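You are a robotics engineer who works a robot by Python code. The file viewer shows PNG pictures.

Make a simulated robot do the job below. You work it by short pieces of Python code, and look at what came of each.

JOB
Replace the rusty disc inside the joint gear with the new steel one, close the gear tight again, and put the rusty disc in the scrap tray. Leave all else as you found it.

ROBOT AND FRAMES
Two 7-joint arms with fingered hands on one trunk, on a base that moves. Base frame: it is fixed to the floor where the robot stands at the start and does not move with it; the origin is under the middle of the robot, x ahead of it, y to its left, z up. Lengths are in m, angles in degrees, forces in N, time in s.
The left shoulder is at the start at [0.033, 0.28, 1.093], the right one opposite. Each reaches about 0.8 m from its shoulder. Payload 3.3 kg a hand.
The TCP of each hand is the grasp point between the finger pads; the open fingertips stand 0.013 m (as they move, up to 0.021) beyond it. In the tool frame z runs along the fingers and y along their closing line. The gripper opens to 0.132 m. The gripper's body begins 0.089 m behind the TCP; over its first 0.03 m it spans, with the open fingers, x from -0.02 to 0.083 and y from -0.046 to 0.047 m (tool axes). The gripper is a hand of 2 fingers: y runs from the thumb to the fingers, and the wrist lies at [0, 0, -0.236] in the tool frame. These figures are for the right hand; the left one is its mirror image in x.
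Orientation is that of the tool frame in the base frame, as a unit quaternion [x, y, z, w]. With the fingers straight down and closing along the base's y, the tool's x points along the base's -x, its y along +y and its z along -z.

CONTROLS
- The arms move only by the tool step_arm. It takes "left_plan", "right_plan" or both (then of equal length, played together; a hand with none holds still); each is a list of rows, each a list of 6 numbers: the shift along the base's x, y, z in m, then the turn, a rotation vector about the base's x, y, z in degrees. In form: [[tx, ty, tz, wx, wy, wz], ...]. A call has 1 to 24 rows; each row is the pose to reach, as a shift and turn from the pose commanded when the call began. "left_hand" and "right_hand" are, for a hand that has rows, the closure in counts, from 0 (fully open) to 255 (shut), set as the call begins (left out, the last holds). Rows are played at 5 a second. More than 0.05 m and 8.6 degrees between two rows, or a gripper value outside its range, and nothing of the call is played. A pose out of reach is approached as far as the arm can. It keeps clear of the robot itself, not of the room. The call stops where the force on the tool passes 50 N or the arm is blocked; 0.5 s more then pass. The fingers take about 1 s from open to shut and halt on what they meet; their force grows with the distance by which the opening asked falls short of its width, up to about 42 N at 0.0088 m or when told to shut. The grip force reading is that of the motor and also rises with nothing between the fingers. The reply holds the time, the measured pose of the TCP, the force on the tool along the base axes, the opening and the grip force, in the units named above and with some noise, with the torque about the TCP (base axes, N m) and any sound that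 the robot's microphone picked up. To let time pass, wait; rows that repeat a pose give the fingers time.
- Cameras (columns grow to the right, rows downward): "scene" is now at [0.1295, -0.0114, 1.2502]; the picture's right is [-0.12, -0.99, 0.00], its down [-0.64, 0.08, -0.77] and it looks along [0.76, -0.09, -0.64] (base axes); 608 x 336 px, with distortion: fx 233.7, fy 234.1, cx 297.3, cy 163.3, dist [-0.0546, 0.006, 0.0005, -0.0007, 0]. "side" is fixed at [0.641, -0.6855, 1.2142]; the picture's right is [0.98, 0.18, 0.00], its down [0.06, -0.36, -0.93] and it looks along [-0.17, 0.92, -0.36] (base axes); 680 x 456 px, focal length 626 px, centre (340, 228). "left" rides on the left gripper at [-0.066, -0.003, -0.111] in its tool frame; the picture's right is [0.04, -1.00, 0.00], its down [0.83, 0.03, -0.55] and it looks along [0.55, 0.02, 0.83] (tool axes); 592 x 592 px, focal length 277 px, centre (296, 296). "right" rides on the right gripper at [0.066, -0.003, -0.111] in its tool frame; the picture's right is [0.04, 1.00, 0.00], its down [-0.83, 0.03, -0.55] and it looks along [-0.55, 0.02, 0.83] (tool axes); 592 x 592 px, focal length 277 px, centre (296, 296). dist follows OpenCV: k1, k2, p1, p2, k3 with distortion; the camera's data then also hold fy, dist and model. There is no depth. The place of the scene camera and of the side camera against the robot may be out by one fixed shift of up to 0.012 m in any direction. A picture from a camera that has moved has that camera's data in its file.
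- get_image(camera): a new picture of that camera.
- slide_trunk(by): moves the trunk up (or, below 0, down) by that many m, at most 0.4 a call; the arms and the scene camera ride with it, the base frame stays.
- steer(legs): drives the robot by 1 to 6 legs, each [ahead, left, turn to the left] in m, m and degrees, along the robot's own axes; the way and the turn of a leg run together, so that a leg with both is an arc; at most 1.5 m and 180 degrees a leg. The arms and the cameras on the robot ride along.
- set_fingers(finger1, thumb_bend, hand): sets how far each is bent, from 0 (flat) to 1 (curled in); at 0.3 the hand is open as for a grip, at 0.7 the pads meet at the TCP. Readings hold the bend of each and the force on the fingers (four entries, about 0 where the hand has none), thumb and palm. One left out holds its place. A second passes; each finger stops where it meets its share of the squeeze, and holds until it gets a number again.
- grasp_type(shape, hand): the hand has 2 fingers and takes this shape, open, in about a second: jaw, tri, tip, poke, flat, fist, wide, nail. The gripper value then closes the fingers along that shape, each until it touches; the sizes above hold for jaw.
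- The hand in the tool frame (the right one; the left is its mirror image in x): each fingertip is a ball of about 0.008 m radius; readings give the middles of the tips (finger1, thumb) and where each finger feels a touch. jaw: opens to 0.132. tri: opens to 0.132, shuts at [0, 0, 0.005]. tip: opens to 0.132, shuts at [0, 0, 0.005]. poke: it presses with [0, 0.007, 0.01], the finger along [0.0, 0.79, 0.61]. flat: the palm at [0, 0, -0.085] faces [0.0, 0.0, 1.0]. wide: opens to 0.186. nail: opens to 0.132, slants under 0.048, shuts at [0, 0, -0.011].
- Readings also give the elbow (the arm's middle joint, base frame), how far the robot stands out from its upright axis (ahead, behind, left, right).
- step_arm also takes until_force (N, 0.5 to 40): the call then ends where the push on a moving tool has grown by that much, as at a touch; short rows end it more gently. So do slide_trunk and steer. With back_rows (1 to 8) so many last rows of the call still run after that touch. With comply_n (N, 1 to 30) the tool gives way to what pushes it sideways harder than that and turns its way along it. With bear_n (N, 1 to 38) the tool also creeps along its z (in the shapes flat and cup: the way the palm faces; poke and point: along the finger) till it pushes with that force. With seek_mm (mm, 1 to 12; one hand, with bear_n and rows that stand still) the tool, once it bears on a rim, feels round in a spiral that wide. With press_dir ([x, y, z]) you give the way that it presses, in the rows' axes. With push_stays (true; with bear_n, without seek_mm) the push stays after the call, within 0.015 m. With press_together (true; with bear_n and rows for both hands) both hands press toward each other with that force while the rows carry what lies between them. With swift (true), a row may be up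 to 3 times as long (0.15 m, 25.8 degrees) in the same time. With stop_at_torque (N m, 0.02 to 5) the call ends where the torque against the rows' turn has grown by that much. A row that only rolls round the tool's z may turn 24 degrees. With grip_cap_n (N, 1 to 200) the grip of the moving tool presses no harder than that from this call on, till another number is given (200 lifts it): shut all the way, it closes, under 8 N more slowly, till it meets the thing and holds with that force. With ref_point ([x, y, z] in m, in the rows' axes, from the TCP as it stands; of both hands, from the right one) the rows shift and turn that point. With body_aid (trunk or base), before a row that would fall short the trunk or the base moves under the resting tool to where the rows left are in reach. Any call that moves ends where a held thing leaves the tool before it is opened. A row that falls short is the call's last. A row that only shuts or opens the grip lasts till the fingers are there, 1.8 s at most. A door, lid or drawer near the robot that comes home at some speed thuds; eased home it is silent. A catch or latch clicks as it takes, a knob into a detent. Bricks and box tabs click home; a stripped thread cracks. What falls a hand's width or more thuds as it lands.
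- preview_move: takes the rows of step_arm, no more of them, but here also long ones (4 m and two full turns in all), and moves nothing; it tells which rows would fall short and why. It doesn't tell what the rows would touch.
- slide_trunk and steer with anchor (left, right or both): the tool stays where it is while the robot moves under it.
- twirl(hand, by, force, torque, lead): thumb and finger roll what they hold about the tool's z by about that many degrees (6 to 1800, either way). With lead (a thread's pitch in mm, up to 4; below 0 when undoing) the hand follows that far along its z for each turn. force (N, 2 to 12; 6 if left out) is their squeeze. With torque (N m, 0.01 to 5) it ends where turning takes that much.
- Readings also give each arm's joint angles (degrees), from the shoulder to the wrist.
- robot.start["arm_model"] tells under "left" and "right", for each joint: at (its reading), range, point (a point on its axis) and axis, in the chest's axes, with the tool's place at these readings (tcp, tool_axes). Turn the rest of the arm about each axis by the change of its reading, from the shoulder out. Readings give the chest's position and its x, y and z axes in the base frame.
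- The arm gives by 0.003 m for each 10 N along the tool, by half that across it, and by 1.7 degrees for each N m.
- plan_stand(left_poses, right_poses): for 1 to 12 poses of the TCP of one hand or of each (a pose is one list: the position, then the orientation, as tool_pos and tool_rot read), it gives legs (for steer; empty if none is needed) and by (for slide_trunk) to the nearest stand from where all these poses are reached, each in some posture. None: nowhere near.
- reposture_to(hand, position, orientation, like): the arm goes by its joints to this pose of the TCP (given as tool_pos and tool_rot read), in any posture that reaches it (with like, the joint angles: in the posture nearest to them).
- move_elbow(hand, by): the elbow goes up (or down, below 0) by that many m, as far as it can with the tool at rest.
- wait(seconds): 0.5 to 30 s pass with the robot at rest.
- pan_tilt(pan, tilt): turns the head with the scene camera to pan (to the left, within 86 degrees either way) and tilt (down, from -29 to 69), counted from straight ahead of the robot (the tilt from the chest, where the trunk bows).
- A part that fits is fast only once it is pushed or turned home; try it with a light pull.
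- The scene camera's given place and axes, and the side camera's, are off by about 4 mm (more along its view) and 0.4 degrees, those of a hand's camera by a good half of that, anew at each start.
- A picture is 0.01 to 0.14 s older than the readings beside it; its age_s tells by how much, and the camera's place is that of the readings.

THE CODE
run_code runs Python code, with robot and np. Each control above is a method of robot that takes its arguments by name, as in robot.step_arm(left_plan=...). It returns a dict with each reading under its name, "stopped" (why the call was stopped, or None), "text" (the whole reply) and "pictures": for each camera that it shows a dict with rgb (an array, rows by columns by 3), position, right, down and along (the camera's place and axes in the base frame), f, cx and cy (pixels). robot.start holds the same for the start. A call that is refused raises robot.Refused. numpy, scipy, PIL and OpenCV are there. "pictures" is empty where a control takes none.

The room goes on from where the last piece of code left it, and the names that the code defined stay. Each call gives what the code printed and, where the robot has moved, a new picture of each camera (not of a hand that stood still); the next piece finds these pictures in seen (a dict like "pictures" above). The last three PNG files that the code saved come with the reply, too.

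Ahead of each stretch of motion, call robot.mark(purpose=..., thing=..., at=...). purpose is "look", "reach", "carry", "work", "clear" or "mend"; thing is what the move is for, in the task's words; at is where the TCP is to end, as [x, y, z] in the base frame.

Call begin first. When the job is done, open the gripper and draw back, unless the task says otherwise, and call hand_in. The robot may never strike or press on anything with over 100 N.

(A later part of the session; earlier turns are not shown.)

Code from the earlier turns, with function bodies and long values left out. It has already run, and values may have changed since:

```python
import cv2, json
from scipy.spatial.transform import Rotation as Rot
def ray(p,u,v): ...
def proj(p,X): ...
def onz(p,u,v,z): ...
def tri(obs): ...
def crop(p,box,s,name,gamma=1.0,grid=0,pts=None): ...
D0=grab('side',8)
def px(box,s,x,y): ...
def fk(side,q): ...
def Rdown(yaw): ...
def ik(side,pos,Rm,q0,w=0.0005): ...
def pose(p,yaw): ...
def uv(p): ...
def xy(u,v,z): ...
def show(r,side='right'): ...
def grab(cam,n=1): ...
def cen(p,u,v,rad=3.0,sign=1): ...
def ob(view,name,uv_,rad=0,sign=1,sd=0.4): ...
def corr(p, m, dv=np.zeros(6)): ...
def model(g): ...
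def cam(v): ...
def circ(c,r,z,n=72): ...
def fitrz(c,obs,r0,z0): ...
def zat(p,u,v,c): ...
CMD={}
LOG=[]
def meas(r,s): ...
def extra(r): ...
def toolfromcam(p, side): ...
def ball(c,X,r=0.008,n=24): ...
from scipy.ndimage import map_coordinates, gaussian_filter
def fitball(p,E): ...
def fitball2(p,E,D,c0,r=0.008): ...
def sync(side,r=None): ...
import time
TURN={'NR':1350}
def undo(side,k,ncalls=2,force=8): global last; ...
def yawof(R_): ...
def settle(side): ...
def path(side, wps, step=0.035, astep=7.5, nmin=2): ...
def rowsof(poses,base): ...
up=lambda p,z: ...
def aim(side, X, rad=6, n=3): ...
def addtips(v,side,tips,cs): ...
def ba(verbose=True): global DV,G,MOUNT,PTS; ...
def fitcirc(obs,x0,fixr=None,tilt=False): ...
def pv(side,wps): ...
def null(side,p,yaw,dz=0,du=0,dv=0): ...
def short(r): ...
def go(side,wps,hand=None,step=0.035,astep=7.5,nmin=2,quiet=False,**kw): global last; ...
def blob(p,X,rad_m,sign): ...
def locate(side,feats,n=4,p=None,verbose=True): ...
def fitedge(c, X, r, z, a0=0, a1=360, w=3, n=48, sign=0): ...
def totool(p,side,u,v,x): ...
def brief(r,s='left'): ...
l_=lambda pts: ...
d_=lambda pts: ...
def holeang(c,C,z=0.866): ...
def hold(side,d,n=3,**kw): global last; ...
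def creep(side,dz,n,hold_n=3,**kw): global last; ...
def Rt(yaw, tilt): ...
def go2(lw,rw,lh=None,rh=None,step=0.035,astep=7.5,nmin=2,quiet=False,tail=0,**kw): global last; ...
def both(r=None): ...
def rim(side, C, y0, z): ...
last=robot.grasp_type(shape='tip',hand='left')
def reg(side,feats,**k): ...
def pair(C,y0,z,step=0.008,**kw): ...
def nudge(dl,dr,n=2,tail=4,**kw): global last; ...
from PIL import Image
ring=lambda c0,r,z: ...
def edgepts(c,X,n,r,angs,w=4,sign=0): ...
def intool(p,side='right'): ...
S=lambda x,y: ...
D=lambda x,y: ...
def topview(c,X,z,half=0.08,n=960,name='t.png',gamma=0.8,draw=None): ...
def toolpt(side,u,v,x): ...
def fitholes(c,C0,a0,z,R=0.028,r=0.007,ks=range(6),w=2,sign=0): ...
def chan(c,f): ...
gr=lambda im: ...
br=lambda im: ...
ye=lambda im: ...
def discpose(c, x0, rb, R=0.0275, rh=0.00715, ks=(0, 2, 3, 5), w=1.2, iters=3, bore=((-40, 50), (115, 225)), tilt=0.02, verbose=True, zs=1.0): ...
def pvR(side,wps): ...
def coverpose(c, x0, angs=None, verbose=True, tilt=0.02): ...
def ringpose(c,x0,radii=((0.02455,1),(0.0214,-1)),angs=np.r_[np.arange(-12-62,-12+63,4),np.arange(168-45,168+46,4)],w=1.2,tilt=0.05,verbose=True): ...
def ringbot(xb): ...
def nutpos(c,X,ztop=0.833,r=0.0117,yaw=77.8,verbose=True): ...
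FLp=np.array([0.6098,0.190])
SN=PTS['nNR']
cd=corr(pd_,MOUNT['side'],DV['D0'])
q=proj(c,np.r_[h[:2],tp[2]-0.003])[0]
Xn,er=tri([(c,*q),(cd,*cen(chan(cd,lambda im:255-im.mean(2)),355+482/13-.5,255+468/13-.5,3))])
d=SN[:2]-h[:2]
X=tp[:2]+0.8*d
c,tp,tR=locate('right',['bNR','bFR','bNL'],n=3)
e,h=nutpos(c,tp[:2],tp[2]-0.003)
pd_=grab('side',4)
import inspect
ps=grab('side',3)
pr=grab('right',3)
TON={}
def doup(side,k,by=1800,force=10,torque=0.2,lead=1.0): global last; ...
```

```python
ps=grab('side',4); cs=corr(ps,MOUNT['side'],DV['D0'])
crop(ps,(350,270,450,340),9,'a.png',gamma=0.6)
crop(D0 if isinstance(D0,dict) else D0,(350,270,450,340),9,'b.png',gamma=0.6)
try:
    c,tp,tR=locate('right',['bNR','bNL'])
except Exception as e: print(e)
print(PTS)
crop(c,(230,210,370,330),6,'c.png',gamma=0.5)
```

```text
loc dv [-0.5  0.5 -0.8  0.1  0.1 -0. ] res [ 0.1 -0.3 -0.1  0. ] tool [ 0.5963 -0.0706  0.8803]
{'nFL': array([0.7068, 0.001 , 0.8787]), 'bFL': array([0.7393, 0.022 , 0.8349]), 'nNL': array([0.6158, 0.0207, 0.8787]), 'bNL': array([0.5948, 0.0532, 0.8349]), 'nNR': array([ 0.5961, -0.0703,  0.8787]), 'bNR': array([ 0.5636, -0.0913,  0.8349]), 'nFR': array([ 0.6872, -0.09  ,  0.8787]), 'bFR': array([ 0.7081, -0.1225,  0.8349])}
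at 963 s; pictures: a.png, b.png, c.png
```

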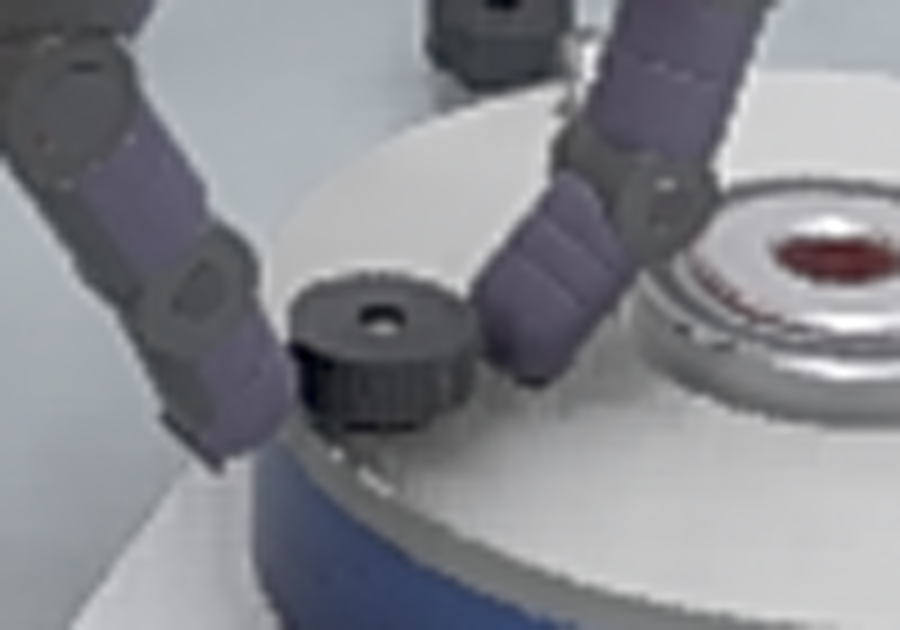

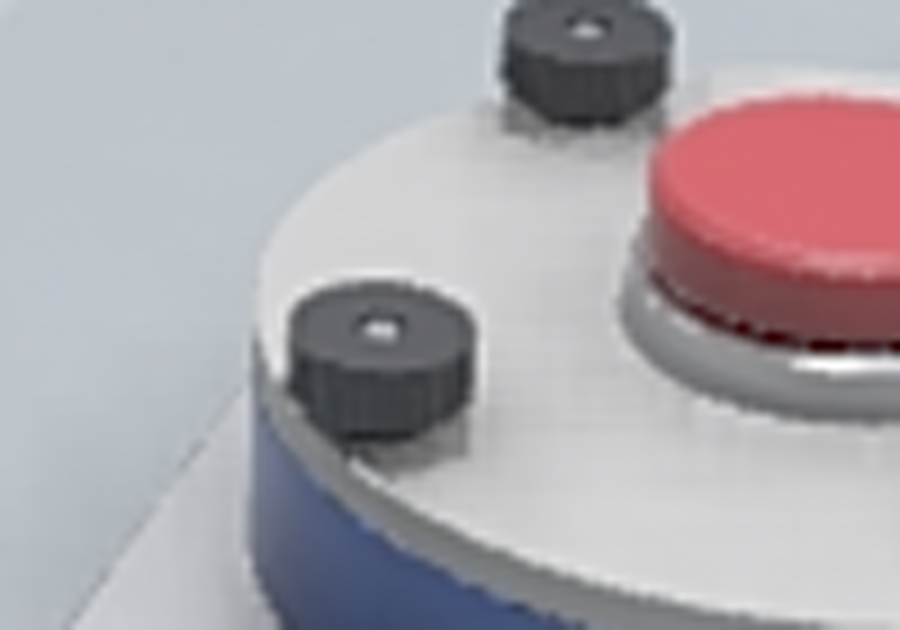

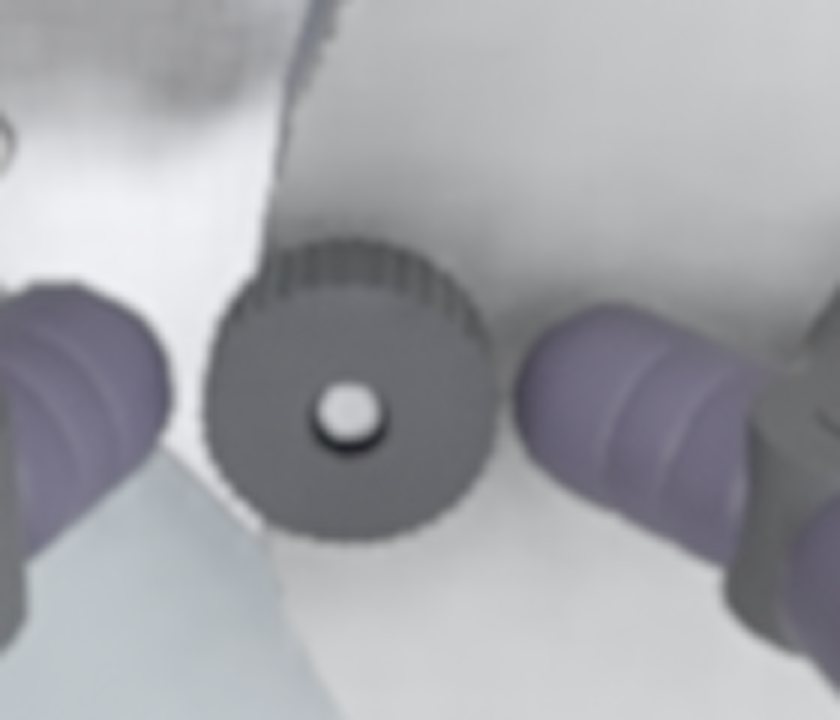

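```python
r=doup('right','NR',by=900,lead=0.1,torque=0.2)
ps=grab('side',4); crop(ps,(350,270,450,340),9,'a.png',gamma=0.6)
```

```text
t 1027.2 stopped the grip shut on nothing
right pos [ 0.5867 -0.0556  0.8816] rpy [ -0.3   0.6 -47.8] F [-3.5, 1.6, 0.2] T [-0.01, 0.0, -0.01] gap 0.0001 grip 10.0
   q [125.2, -2.7, -99.1, 109.0, -68.7, 26.5, 149.7] tips [[0.0002, 0.0014, 0.0049], [0.0001, -0.0093, 0.0052]] ff [0.0, 0.0, 0.0, 0.0, 0.1, 0.0]
['stops so far: 6, the hardest at 70 N', 'fingers rolled: 744.0', 'strokes: 7', 'stopped: the grip shut on nothing'] total 1774.0 103
at 1027 s; pictures: scene, right, side, a.png
```

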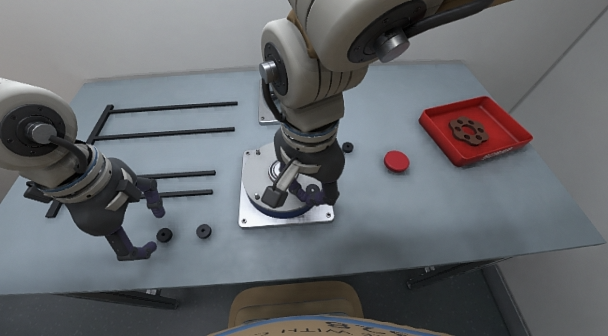

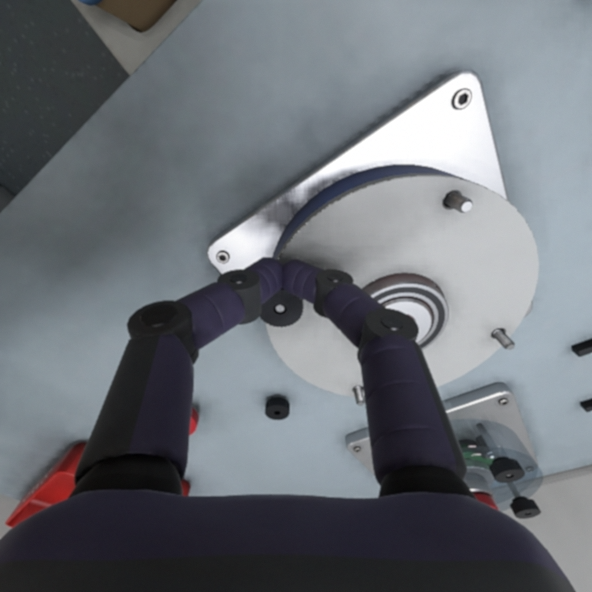

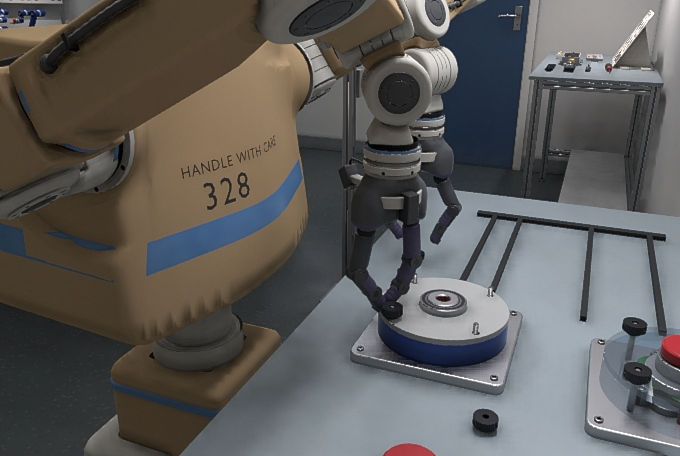

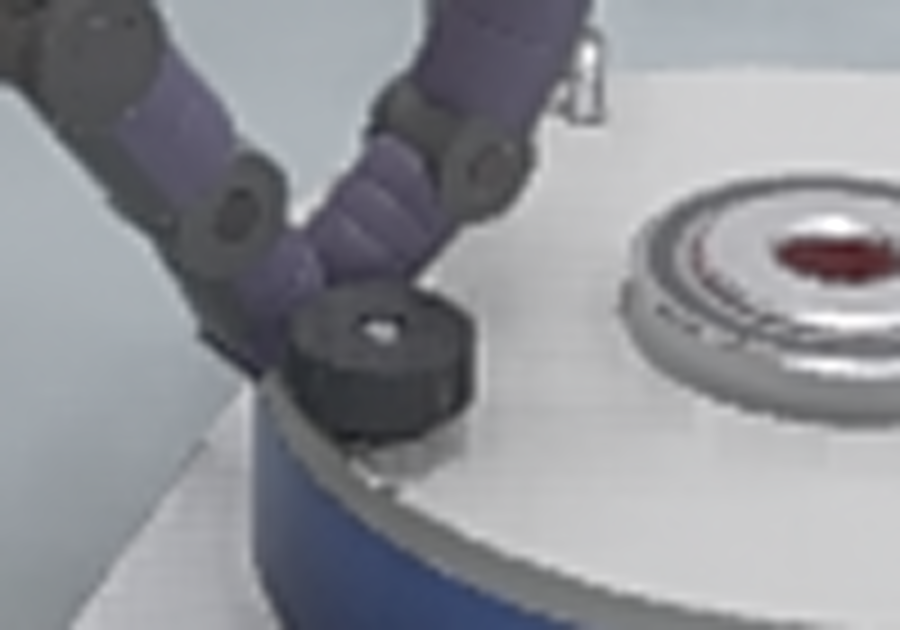

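```python
for r in LOG:
    if 30<r['t']<125:
        e=(Rot.from_quat(r['right_tool_rot'])*Rot.from_quat([0,1,0,0]).inv()).as_euler('xyz',degrees=True)
        print(r['t'],r['right_tool_pos'],round(e[2],1),'T',r['right_torque'],'F',r['right_wrist_force'],r['right_finger_gap'],r['right_finger_force'],extra(r)[-3:])
print(last['text'])
```

```text
119.3 [0.5967, -0.0722, 0.8883] -111.2 T [-0.01, 0.0, -0.01] F [-0.6, 0.9, -1.4] 0.0187 8.4 ['fingers rolled: -170.0', 'strokes: 2', 'stopped: it has come off its thread and is still held']
122.3 [0.5653, -0.1193, 0.9052] -179.5 T [0.01, 0.01, 0.01] F [0.6, 0.9, -0.8] 0.0186 42.2 ["right joints allow a turn about the tool's z of: [250.0, -90.0]"]
t: 1027.2
left_tool_pos: [0.6102, 0.1912, 0.8667]
left_tool_rot: [-0.629, 0.777, 0.003, 0.002]
left_wrist_force: [0.6, 0.9, 0.0]
left_mean force: [-0.01, -0.01, -0.05]
left_torque: [-0.02, -0.01, 0.02]
left_finger_gap: 0.0388
left_finger_force: 0.1
left_shape: tip
left_bend: [0.58, 0.58]
left_finger forces: [0.0, 0.0, 0.0, 0.0, 0.0, 0.1]
left_fingertips: [[0.0004, 0.0273, 0.0051], [-0.0001, -0.0287, 0.0054]]
left_joint angles: [127.2, 31.7, -103.5, 143.8, -70.1, 20.4, 22.4]
left_elbow: [0.6483, 0.3837, 1.2235]
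right_tool_pos: [0.5867, -0.0556, 0.8816]
right_tool_rot: [0.405, 0.914, 0.0, -0.006]
right_wrist_force: [-3.5, 1.6, 0.2]
right_mean force: [-2.83, 2.08, 0.31]
right_torque: [-0.01, 0.0, -0.01]
right_finger_gap: 0.0001
right_finger_force: 10.0
right_shape: tip
right_bend: [0.72, 0.7]
right_finger forces: [0.0, 0.0, 0.0, 0.0, 0.1, 0.0]
right_fingertips: [[0.0002, 0.0014, 0.0049], [0.0001, -0.0093, 0.0052]]
right_joint angles: [125.2, -2.7, -99.1, 109.0, -68.7, 26.5, 149.7]
right_elbow: [0.5371, -0.2569, 1.2323]
trunk travel left (down, up): [-0.369, 0.392]
robot x, y, heading: [0.3118, 0.0373, -12.2]
stands out: [0.357, 0.29, 0.477, 0.333]
chest position: [0.3296, 0.0347, 1.0864]
chest axes: [[0.975, -0.2109, -0.0698], [0.2113, 0.9774, -0.0011], [0.0685, -0.0137, 0.9976]]
head pan, tilt: [-4.0, 55.0]
stops so far: 6, the hardest at 70 N
fingers rolled: 744.0
strokes: 7
stopped: the grip shut on nothing
at 1027 s; pictures: none, as the robot has not moved
```

```python
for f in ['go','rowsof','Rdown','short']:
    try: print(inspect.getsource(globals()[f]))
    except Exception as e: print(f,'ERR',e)
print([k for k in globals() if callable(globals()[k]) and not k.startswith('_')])
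c,tp,tR=locate('right',['bNR','bNL'])
print(robot.start['arm_model']['right'].keys() if isinstance(robot.start['arm_model']['right'],dict) else None)
am=robot.start['arm_model']['right']
print(am)
```

```text
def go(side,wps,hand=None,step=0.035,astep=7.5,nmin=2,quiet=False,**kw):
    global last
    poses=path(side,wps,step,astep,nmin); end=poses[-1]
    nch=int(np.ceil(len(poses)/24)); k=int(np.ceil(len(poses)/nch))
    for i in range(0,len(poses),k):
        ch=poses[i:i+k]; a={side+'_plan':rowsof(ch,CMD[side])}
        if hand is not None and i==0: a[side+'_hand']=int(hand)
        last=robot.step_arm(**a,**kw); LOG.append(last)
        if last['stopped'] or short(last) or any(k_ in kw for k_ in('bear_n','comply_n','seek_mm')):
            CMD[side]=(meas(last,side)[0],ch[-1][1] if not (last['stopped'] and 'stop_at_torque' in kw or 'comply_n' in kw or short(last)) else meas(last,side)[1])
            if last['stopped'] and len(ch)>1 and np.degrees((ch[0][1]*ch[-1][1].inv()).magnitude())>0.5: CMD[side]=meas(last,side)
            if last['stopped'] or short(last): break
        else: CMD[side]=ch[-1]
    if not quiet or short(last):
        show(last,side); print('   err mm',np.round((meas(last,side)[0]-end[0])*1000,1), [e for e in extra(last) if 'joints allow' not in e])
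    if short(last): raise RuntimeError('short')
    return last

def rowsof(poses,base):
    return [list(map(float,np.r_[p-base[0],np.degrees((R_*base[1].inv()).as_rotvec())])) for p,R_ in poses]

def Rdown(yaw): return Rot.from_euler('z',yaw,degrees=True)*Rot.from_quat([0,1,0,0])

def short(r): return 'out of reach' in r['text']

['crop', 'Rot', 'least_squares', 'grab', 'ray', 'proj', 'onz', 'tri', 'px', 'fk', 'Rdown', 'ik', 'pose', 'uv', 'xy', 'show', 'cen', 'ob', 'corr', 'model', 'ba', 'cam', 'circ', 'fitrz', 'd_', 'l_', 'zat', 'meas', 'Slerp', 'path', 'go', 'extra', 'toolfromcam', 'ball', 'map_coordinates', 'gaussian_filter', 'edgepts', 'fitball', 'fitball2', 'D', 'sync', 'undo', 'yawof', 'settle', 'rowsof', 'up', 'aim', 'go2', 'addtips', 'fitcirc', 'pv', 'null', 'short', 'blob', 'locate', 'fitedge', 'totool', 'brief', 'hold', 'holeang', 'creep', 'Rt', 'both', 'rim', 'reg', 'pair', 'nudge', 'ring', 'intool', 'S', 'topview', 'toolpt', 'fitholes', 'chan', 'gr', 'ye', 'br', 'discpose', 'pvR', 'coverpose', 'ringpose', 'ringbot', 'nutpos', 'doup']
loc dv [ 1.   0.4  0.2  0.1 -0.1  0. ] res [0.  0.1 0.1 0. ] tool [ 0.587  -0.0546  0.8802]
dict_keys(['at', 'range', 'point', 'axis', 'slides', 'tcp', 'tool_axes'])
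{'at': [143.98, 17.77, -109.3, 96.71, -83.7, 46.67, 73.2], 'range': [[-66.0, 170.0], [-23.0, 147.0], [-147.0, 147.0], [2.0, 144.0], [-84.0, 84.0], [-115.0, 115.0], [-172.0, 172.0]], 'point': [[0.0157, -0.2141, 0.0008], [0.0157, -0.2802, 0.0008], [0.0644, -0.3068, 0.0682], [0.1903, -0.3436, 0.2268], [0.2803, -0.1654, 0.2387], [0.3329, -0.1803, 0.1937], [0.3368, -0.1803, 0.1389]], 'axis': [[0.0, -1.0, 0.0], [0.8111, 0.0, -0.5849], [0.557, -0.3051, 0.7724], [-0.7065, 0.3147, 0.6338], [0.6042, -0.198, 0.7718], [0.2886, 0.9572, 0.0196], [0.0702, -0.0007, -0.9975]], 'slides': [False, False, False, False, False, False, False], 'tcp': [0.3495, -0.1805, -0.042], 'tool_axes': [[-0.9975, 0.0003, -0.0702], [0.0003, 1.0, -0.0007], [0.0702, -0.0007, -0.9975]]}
at 1027 s; pictures: none, as the robot has not moved
```

```python
robot.mark(purpose='mend',thing='near right nut of the joint gear',at=[0.5961,-0.0703,0.8815])
CMD['right']=(tp,tR)
NRp=np.array([0.5961,-0.0703,0.8815])
go('right',[(tp+[0,0,0.0005],None),(NRp,Rdown(-40),0.006),(NRp,Rdown(75))],hand=194,astep=8.3)
c,tp,tR=locate('right',['bNR','bFR','bNL'])
nutpos(c,NRp[:2],0.8785)
```

```text
t 1031.8 stopped None
right pos [ 0.5968 -0.0703  0.8827] rpy [ 0.2  0.1 74.9] F [-0.3, -0.5, -0.1] T [-0.02, -0.02, 0.02] gap 0.0331 grip 0.0
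   q [134.9, -2.3, -111.0, 110.9, -53.7, 30.6, 28.4] tips [[-0.0001, 0.0237, 0.0055], [-0.0004, -0.0242, 0.0037]] ff [0.0, 0.1, 0.0, 0.0, 0.1, 0.1]
   err mm [0.7 0.  1.2] ['stops so far: 6, the hardest at 70 N']
loc dv [ 0.5  1.2 -0.8  0.2  0.1 -0.1] res [-0.1 -0.2  0.4  0.  -0.6  0.2] tool [ 0.596  -0.0711  0.8822]
nut rim [596.09 -70.14  11.73] 0.04 hole [596.01 -70.36   3.48] 0.07
at 1032 s; pictures: scene, right, side
```

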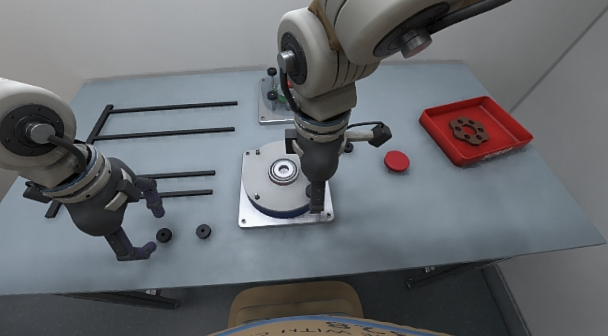

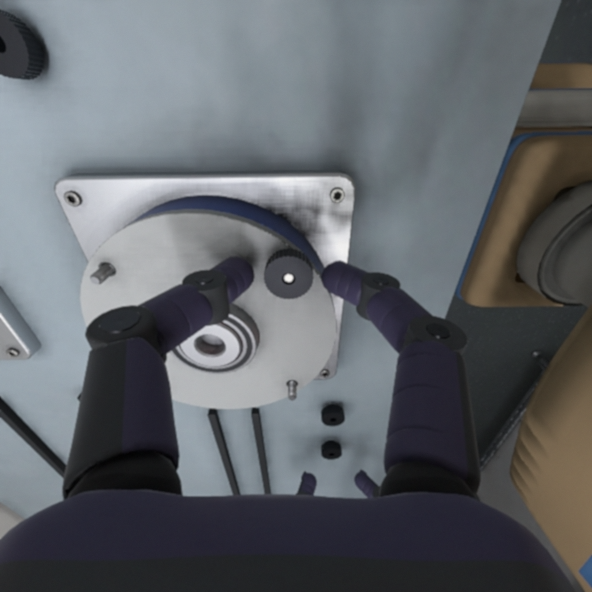

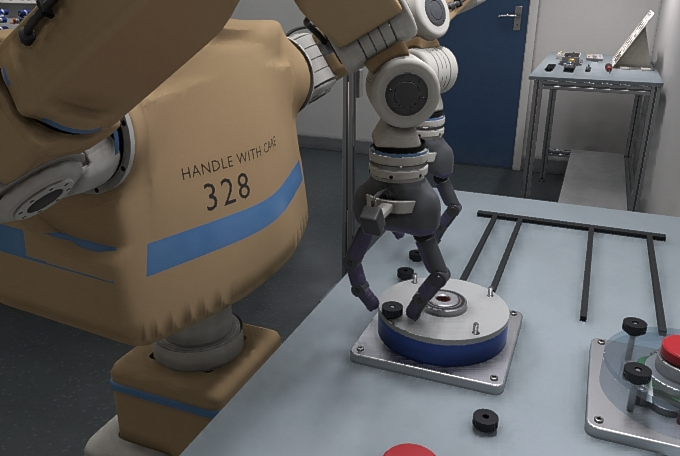

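```python
robot.mark(purpose='work',thing='near right nut of the joint gear',at=[0.5961,-0.0703,0.8815])
hold('right',[0,0.0006,-0.0006],5,right_hand=255,grip_cap_n=30)
def tight(side,deg=36,per=2,T=0.3):
    global last
    rows=[[0,0,0,0,0,-per*(i+1)] for i in range(int(deg/per))]
    y0=yawof(meas(last,side)[1]) if False else (meas(last,side)[1]*Rot.from_quat([0,1,0,0]).inv()).as_euler('xyz',degrees=True)[2]
    last=robot.step_arm(**{side+'_plan':rows},stop_at_torque=T); LOG.append(last)
    y1=(meas(last,side)[1]*Rot.from_quat([0,1,0,0]).inv()).as_euler('xyz',degrees=True)[2]
    show(last,side); print('turned',round(y0-y1,1),extra(last))
    CMD[side]=meas(last,side)
tight('right')
```

```text
1033.8 pos [0.5969, -0.0707, 0.8816] rpy [ 0.2  0.1 75. ] mF [0.69, -0.56, 0.3] T [0.04, 0.0, 0.11] gap 0.0201 grip 29.8 ff 26.6 27.6
     tips [[-0.2, 16.7, 5.0], [0.3, -16.1, 4.6]] touch [[-1.3, 11.4, 4.4], [1.1, -10.1, 3.9]] None
t 1039.3 stopped None
right pos [ 0.5967 -0.0708  0.8818] rpy [-0.1  0.  39.2] F [2.6, 0.0, 0.6] T [-0.01, 0.0, 0.27] gap 0.02 grip 30.0
   q [132.1, -1.7, -107.6, 110.6, -58.5, 29.0, 63.3] tips [[-0.0005, 0.016, 0.0041], [0.0003, -0.0161, 0.0046]] ff [27.7, 0.0, 0.0, 0.0, 30.7, 0.0]
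turned 35.8 ["right joints allow a turn about the tool's z of: [110.0, -250.0]", 'stops so far: 6, the hardest at 70 N']
at 1039 s; pictures: scene, right, side
```

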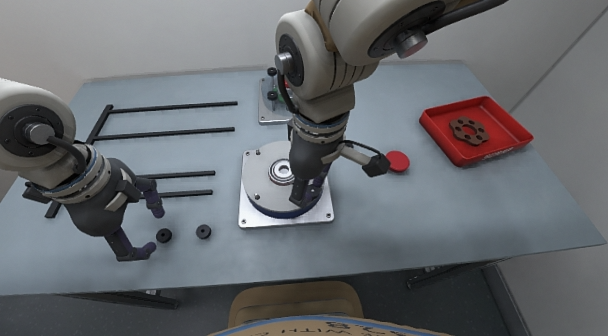

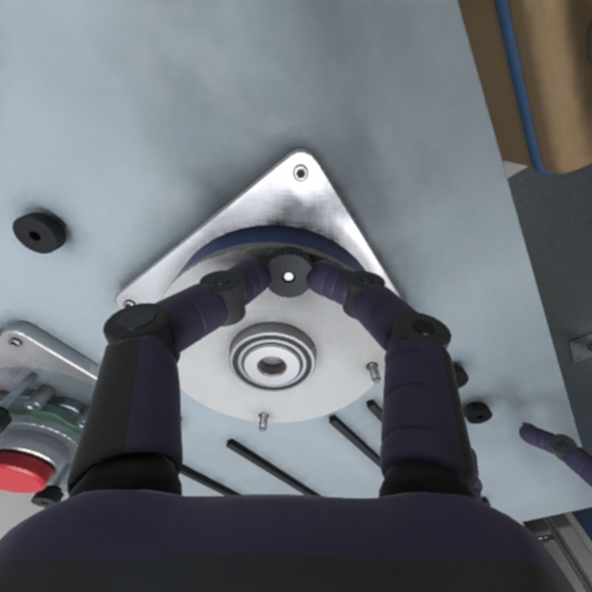

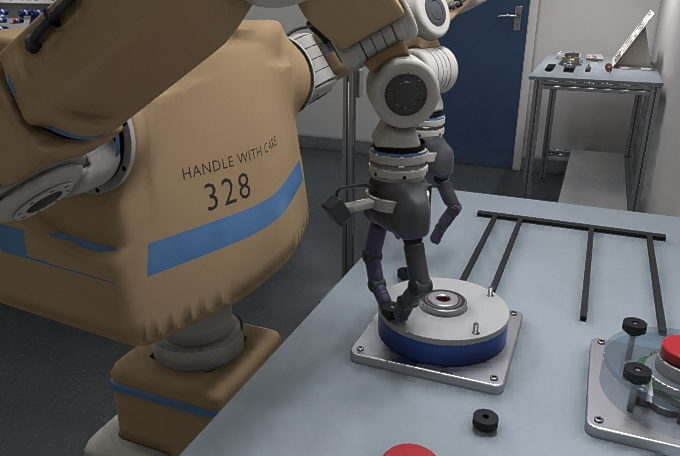

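```python
print(last['right_touch'],last.get('right_mean force'))
c_before=c
c2,tp2,tR2=locate('right',['bNR','bFR'],n=8)
def unwrap(c,X,a0,a1,r=0.0117,z0=0.8690,z1=0.8790,nz=40,da=0.25):
    A=np.radians(np.arange(a0,a1,da)); Z=np.linspace(z1,z0,nz)
    aa,zz=np.meshgrid(A,Z)
    P=np.c_[X[0]+r*np.cos(aa.ravel()),X[1]+r*np.sin(aa.ravel()),zz.ravel()]; q=proj(c,P)
    g=np.asarray(c['rgb'],float).mean(-1)
    return map_coordinates(g,[q[:,1],q[:,0]],order=3).reshape(nz,len(A)),np.degrees(A)
u1,A=unwrap(c_before,NRp,170,320); u2,_=unwrap(c2,NRp,170,320)
im=np.vstack([u1,u2]); im=np.clip((im-10)*4,0,255).astype(np.uint8)
Image.fromarray(cv2.resize(im,None,fx=2,fy=4,interpolation=cv2.INTER_CUBIC)).save('a.png')
crop(c_before,(250,235,330,310),10,'b.png',gamma=0.5); crop(c2,(250,235,330,310),10,'c.png',gamma=0.5)
rs=[robot.get_image(camera='side') for i in range(3)]
print([r.get('right_torque') for r in rs])
```

```text
[[0.0002, 0.0112, 0.0038], [0.001, -0.0108, 0.0038]] None
loc dv [ 0.3 -0.5 -1.5 -0.   0.3 -0.2] res [-0.2  0.2  0.1 -0.9] tool [ 0.5966 -0.0704  0.881 ]
[None, None, None]
at 1039 s; pictures: a.png, b.png, c.png
```

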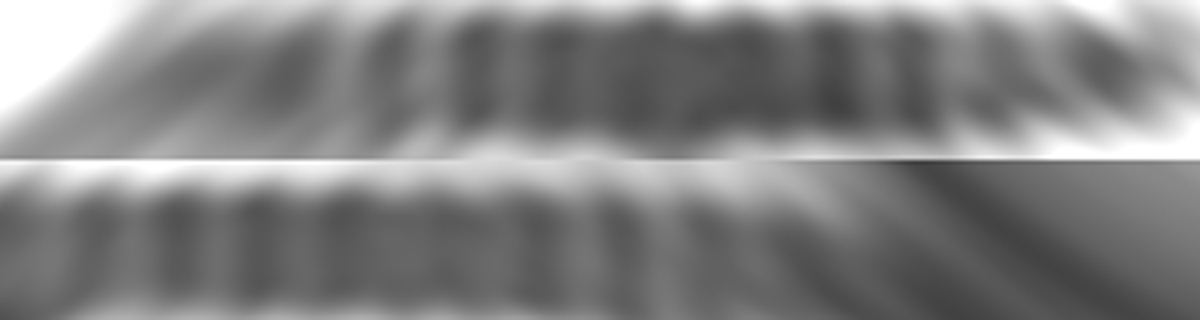

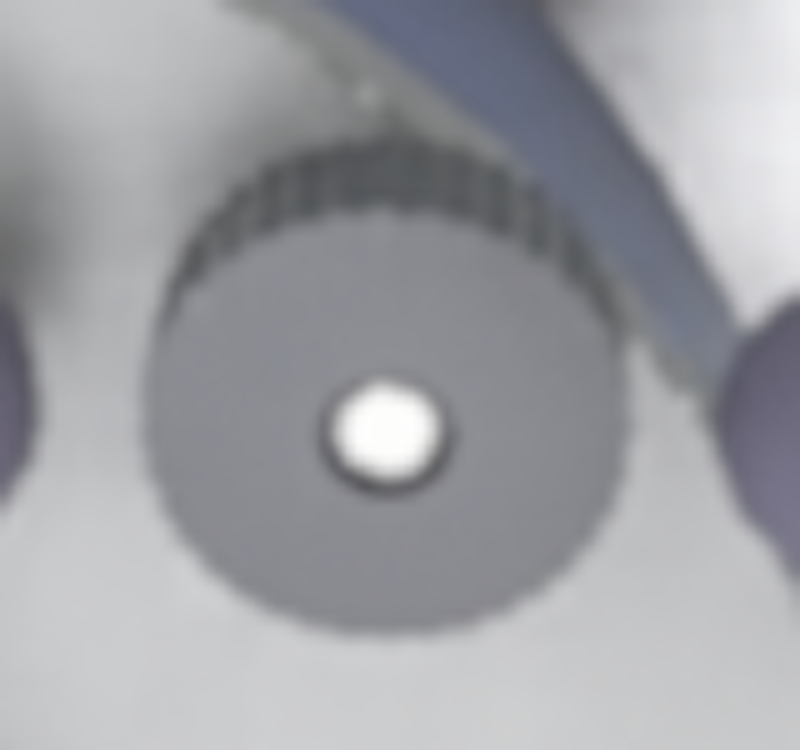

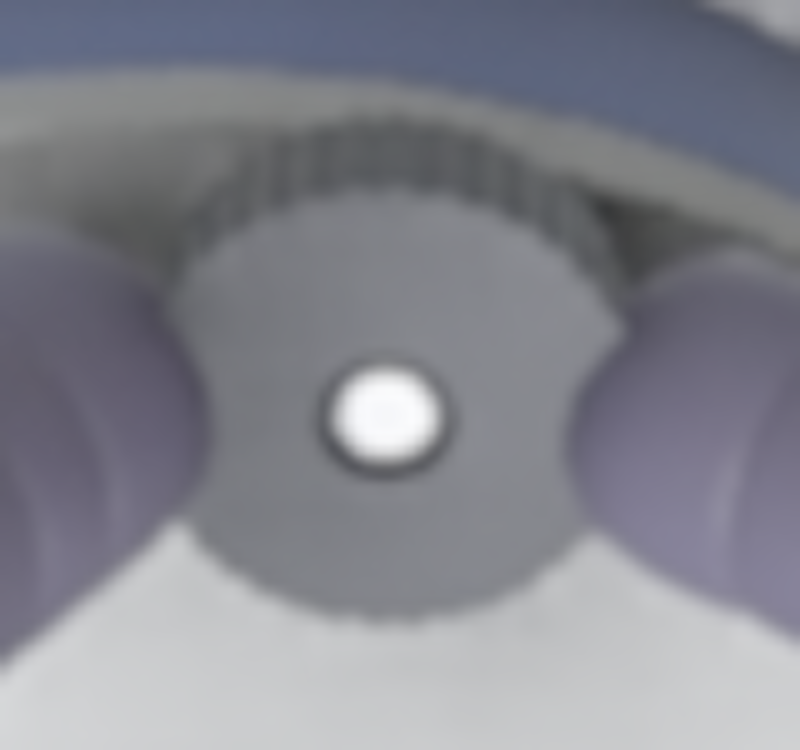

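```python
tight('right',deg=12,per=1.5,T=0.1)
print(last['right_touch'])
c3,tp3,tR3=locate('right',['bNR','bFR'],n=8)
u3,_=unwrap(c3,NRp,170,320)
im=np.vstack([u1,u2,u3]); im=np.clip((im-10)*4,0,255).astype(np.uint8)
Image.fromarray(cv2.resize(im,None,fx=2,fy=4,interpolation=cv2.INTER_CUBIC)).save('a.png')
```

```text
t 1041.1 stopped None
right pos [ 0.5967 -0.071   0.8819] rpy [ 0.1  0.1 27.5] F [2.3, -1.1, 1.0] T [0.01, 0.03, 0.33] gap 0.02 grip 29.9
   q [130.8, -1.3, -106.3, 110.2, -60.5, 28.8, 74.0] tips [[-0.0003, 0.017, 0.0039], [0.0003, -0.0161, 0.0046]] ff [29.4, 0.0, 0.0, 0.0, 30.8, 0.0]
turned 11.6 ["right joints allow a turn about the tool's z of: [100.0, -260.0]", 'stops so far: 6, the hardest at 70 N']
[[0.0002, 0.0118, 0.0043], [0.0015, -0.0111, 0.0045]]
loc dv [ 1.4 -0.4 -0.1 -0.   0.  -0.5] res [ 0.2  0.5 -0.5 -1.3] tool [ 0.5966 -0.071   0.8814]
at 1041 s; pictures: scene, right, side, a.png
```

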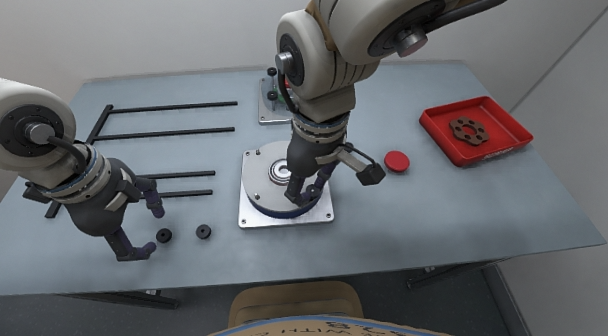

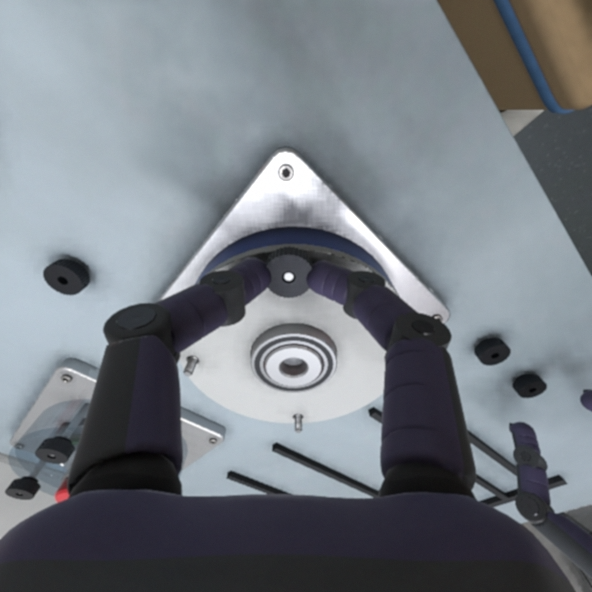

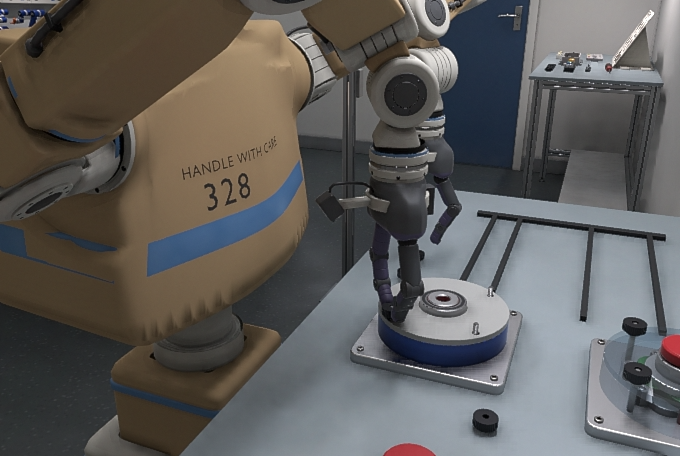

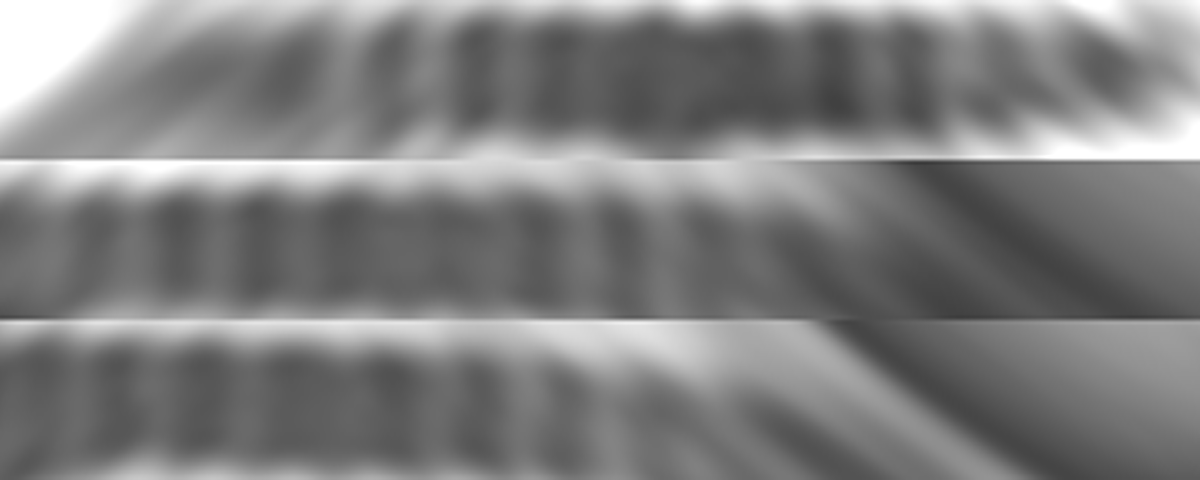

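```python
p=grab('left',4); cl=corr(p,MOUNT['left']); tpl,tRl=toolfromcam(p,'left')
e,h=nutpos(cl,FLp[:2]); print(tpl, CMD['left'][0])
eN,hN=nutpos(cl,np.array([0.5949,0.1228]))
topview(cl,FLp,0.833,half=0.04,n=600,name='a.png')
```

```text
nut rim [609.4  192.79  11.25] 0.06 hole [608.74 191.89   2.65] 0.6
[0.608  0.1896 0.8667] [0.6098 0.19   0.865 ]
nut rim [597.05 123.29  12.25] 0.32 hole [596.74 121.57   2.97] 0.03
at 1041 s; pictures: a.png
```

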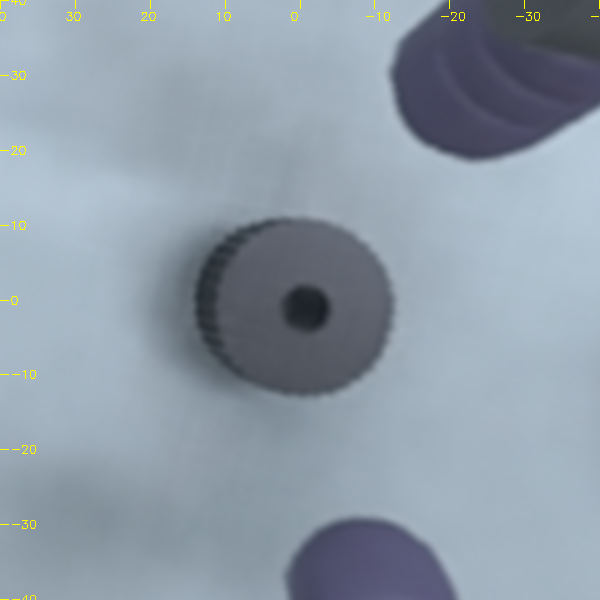

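```python
e,h=nutpos(cl,FLp[:2],yaw=257.8)
d=(e[:2]+h[:2])/2-tpl[:2]; print('offset',d*1000)
```

```text
nut rim [608.64 189.19  11.78] 0.05 hole [608.63 189.17   3.13] 0.03
offset [ 0.6241 -0.4165]
at 1041 s; pictures: none, as the robot has not moved
```

```python
robot.mark(purpose='reach',thing='far left nut on the table',at=[0.6086,0.1892,0.8355])
CMD['left']=(tpl,CMD['left'][1])
pr0=CMD['right'][0]
go2([((0.6086,0.1892,0.8355),None)],
    [(pr0+[0,0,0.002],None,0.001),(pr0+[0,0,0.028],Rdown(35),0.015),((0.64,-0.14,0.915),Rdown(60)),((0.686,-0.207,0.89),Rdown(77.8))],rh=180)
p=grab('left',3); cl=corr(p,MOUNT['left']); tpl,tRl=toolfromcam(p,'left')
e,h=nutpos(cl,np.array([0.6086,0.1892]),yaw=257.8); print(tpl)
```

```text
1044.7 left uv [0.5567 0.3142 0.8354] Fuv [-0.3 -0.4  1.2] T [-0.03, 0.03, 0.03] gap 0.0391 ff 1.1 0.1 touch [[529.7, 311.2, 820.1], None] None
1044.7 right uv [ 0.715  -0.0554  0.8887] Fuv [0.5 0.  0.2] T [-0.02, 0.05, 0.01] gap 0.0399 ff 0.1 0.0 touch [] None
nut rim [608.66 190.62  11.85] 0.06 hole [608.66 190.59   3.19] 0.03
[0.6086 0.19   0.8356]
at 1045 s; pictures: scene, right, left, side
```

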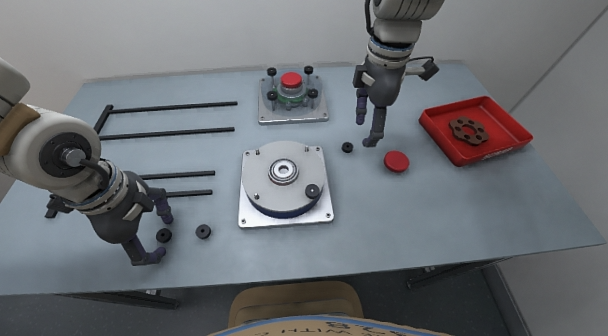

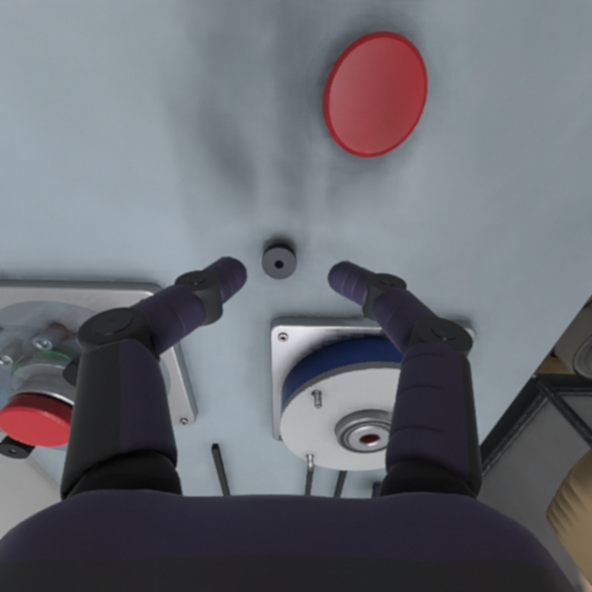

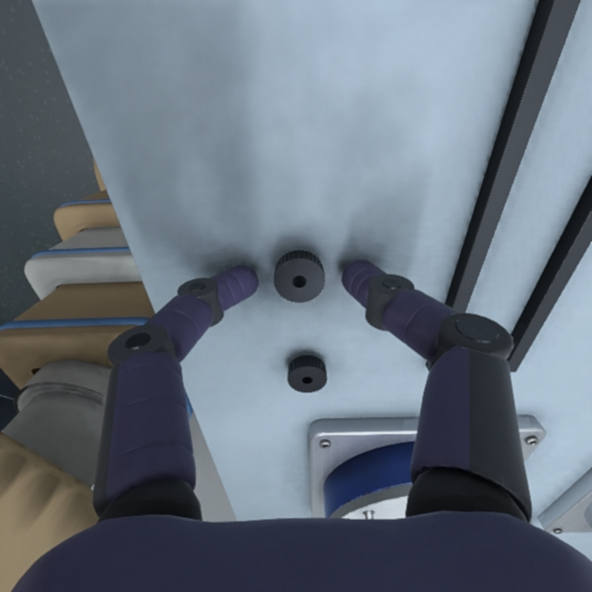

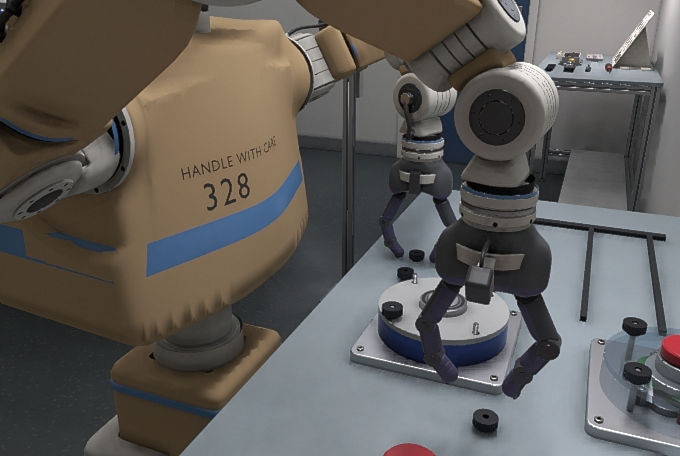

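```python
hold('left',[0,0.0005,0.0005],5,left_hand=255,grip_cap_n=10)
robot.mark(purpose='carry',thing='far left nut to its stud',at=[0.7068,0.001,0.8845])
p0=CMD['left'][0]
assert 0.016<last['left_finger_gap']<0.024
go('left',[(p0+[0,0,0.02],None,0.012),((0.625,0.16,0.89),None),((0.69,0.035,0.91),None),((0.7068,0.001,0.906),None,0.02),((0.7068,0.001,0.899),None,0.006)])
c,tp,tR=locate('left',['bFL','bNL','bFR'])
e,h=nutpos(c,tp[:2],tp[2]-0.003,yaw=257.8)
crop(c,(200,170,420,390),4,'a.png',gamma=0.7,pts=proj(c,np.array([PTS[k] for k in ('nFL','bFL')])))
```

```text
1046.9 pos [0.6097, 0.1905, 0.8357] rpy [ 0.1 -0.4 78. ] mF [-0.13, -0.34, -0.02] T [0.0, 0.01, -0.02] gap 0.0198 grip 9.7 ff 8.6 8.6
     tips [[-0.6, 18.5, 4.6], [-0.5, -17.9, 4.1]] touch [[-0.2, 11.8, 5.3], [0.0, -10.8, 3.5]] None
t 1050.4 stopped None
left pos [0.7079 0.0014 0.8984] rpy [ 0.1 -0.4 78. ] F [0.2, 0.1, 0.7] T [-0.02, 0.02, 0.0] gap 0.0197 grip 10.2
   q [127.3, -4.8, -112.1, 83.8, -69.2, 35.6, -1.3] tips [[-0.0006, 0.0185, 0.0046], [-0.0005, -0.0179, 0.0041]] ff [8.6, 0.0, 0.0, 0.1, 8.6, 0.1]
   err mm [ 1.1  0.4 -0.6] ['stops so far: 6, the hardest at 70 N']
loc dv [ 0.2 -0.4 -1.9  0.1 -0.1  0.4] res [-0.3 -0.1  0.2  0.2  0.2 -0.2] tool [0.7074 0.0016 0.8977]
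nut rim [706.7    1.21  11.66] 0.07 hole [706.63   1.43   3.19] 0.02
at 1050 s; pictures: scene, left, side, a.png
```

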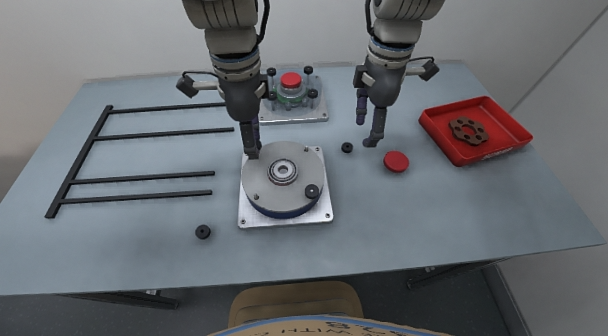

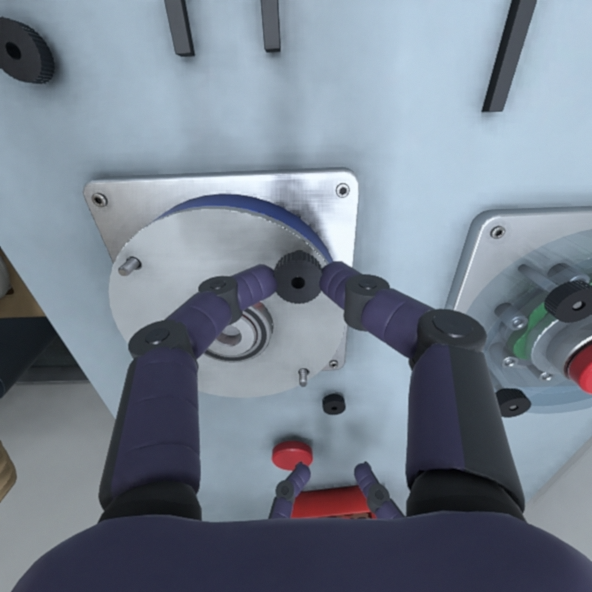

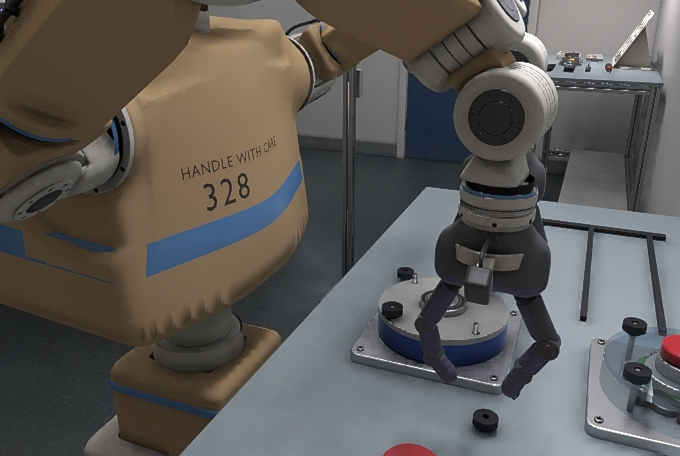

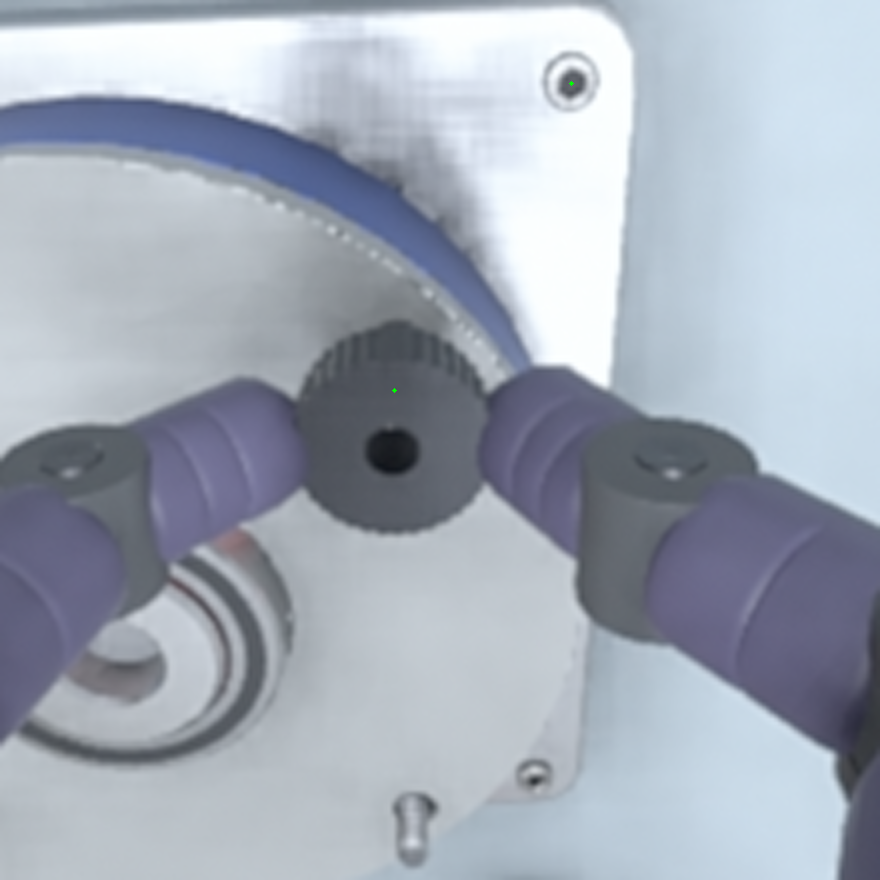

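```python
def seat(side,c,tp,e,h,key,zend=0.882):
    d=PTS[key][:2]-(e[:2]+h[:2])/2
    CMD[side]=(tp,CMD[side][1])
    x,y=tp[:2]+d
    go(side,[((x,y,tp[2]-0.003),None,0.002),((x,y,zend),None,0.002)],until_force=3)
seat('left',c,tp,e,h,'nFL')
c,tp,tR=locate('left',['bFL','bNL','bFR'])
e,h=nutpos(c,tp[:2],tp[2]-0.003,yaw=257.8)
crop(c,(240,220,360,340),6,'a.png',gamma=0.7)
```

```text
t 1052.9 stopped stopped in row 10 (left hand): the force on the tool changed by as much as was asked; the commanded pose now lies on the row's line, as far along as the tool got
left pos [0.7068 0.0008 0.8838] rpy [ 0.1 -0.6 78. ] F [-0.9, -2.0, -0.2] T [0.0, 0.0, -0.01] gap 0.0196 grip 10.2
   q [125.5, -5.0, -112.5, 84.1, -68.4, 33.8, -0.7] tips [[-0.0006, 0.0185, 0.0046], [-0.0005, -0.0179, 0.0041]] ff [9.3, 0.0, 0.0, 0.0, 8.4, 0.1]
   err mm [-0.7 -0.5  1.8] ['stops so far: 6, the hardest at 70 N', "stopped in row 10 (left hand): the force on the tool changed by as much as was asked; the commanded pose now lies on the row's line, as far along as the tool got"]
loc dv [ 1.4  0.3 -0.7  0.1 -0.2  0.4] res [-0.1 -0.4  0.2  0.2  0.  -0.1] tool [0.7074 0.0006 0.8843]
nut rim [706.67  -0.01  11.7 ] 0.07 hole [706.64  -0.09   3.06] 0.1
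at 1053 s; pictures: scene, left, side, a.png
```

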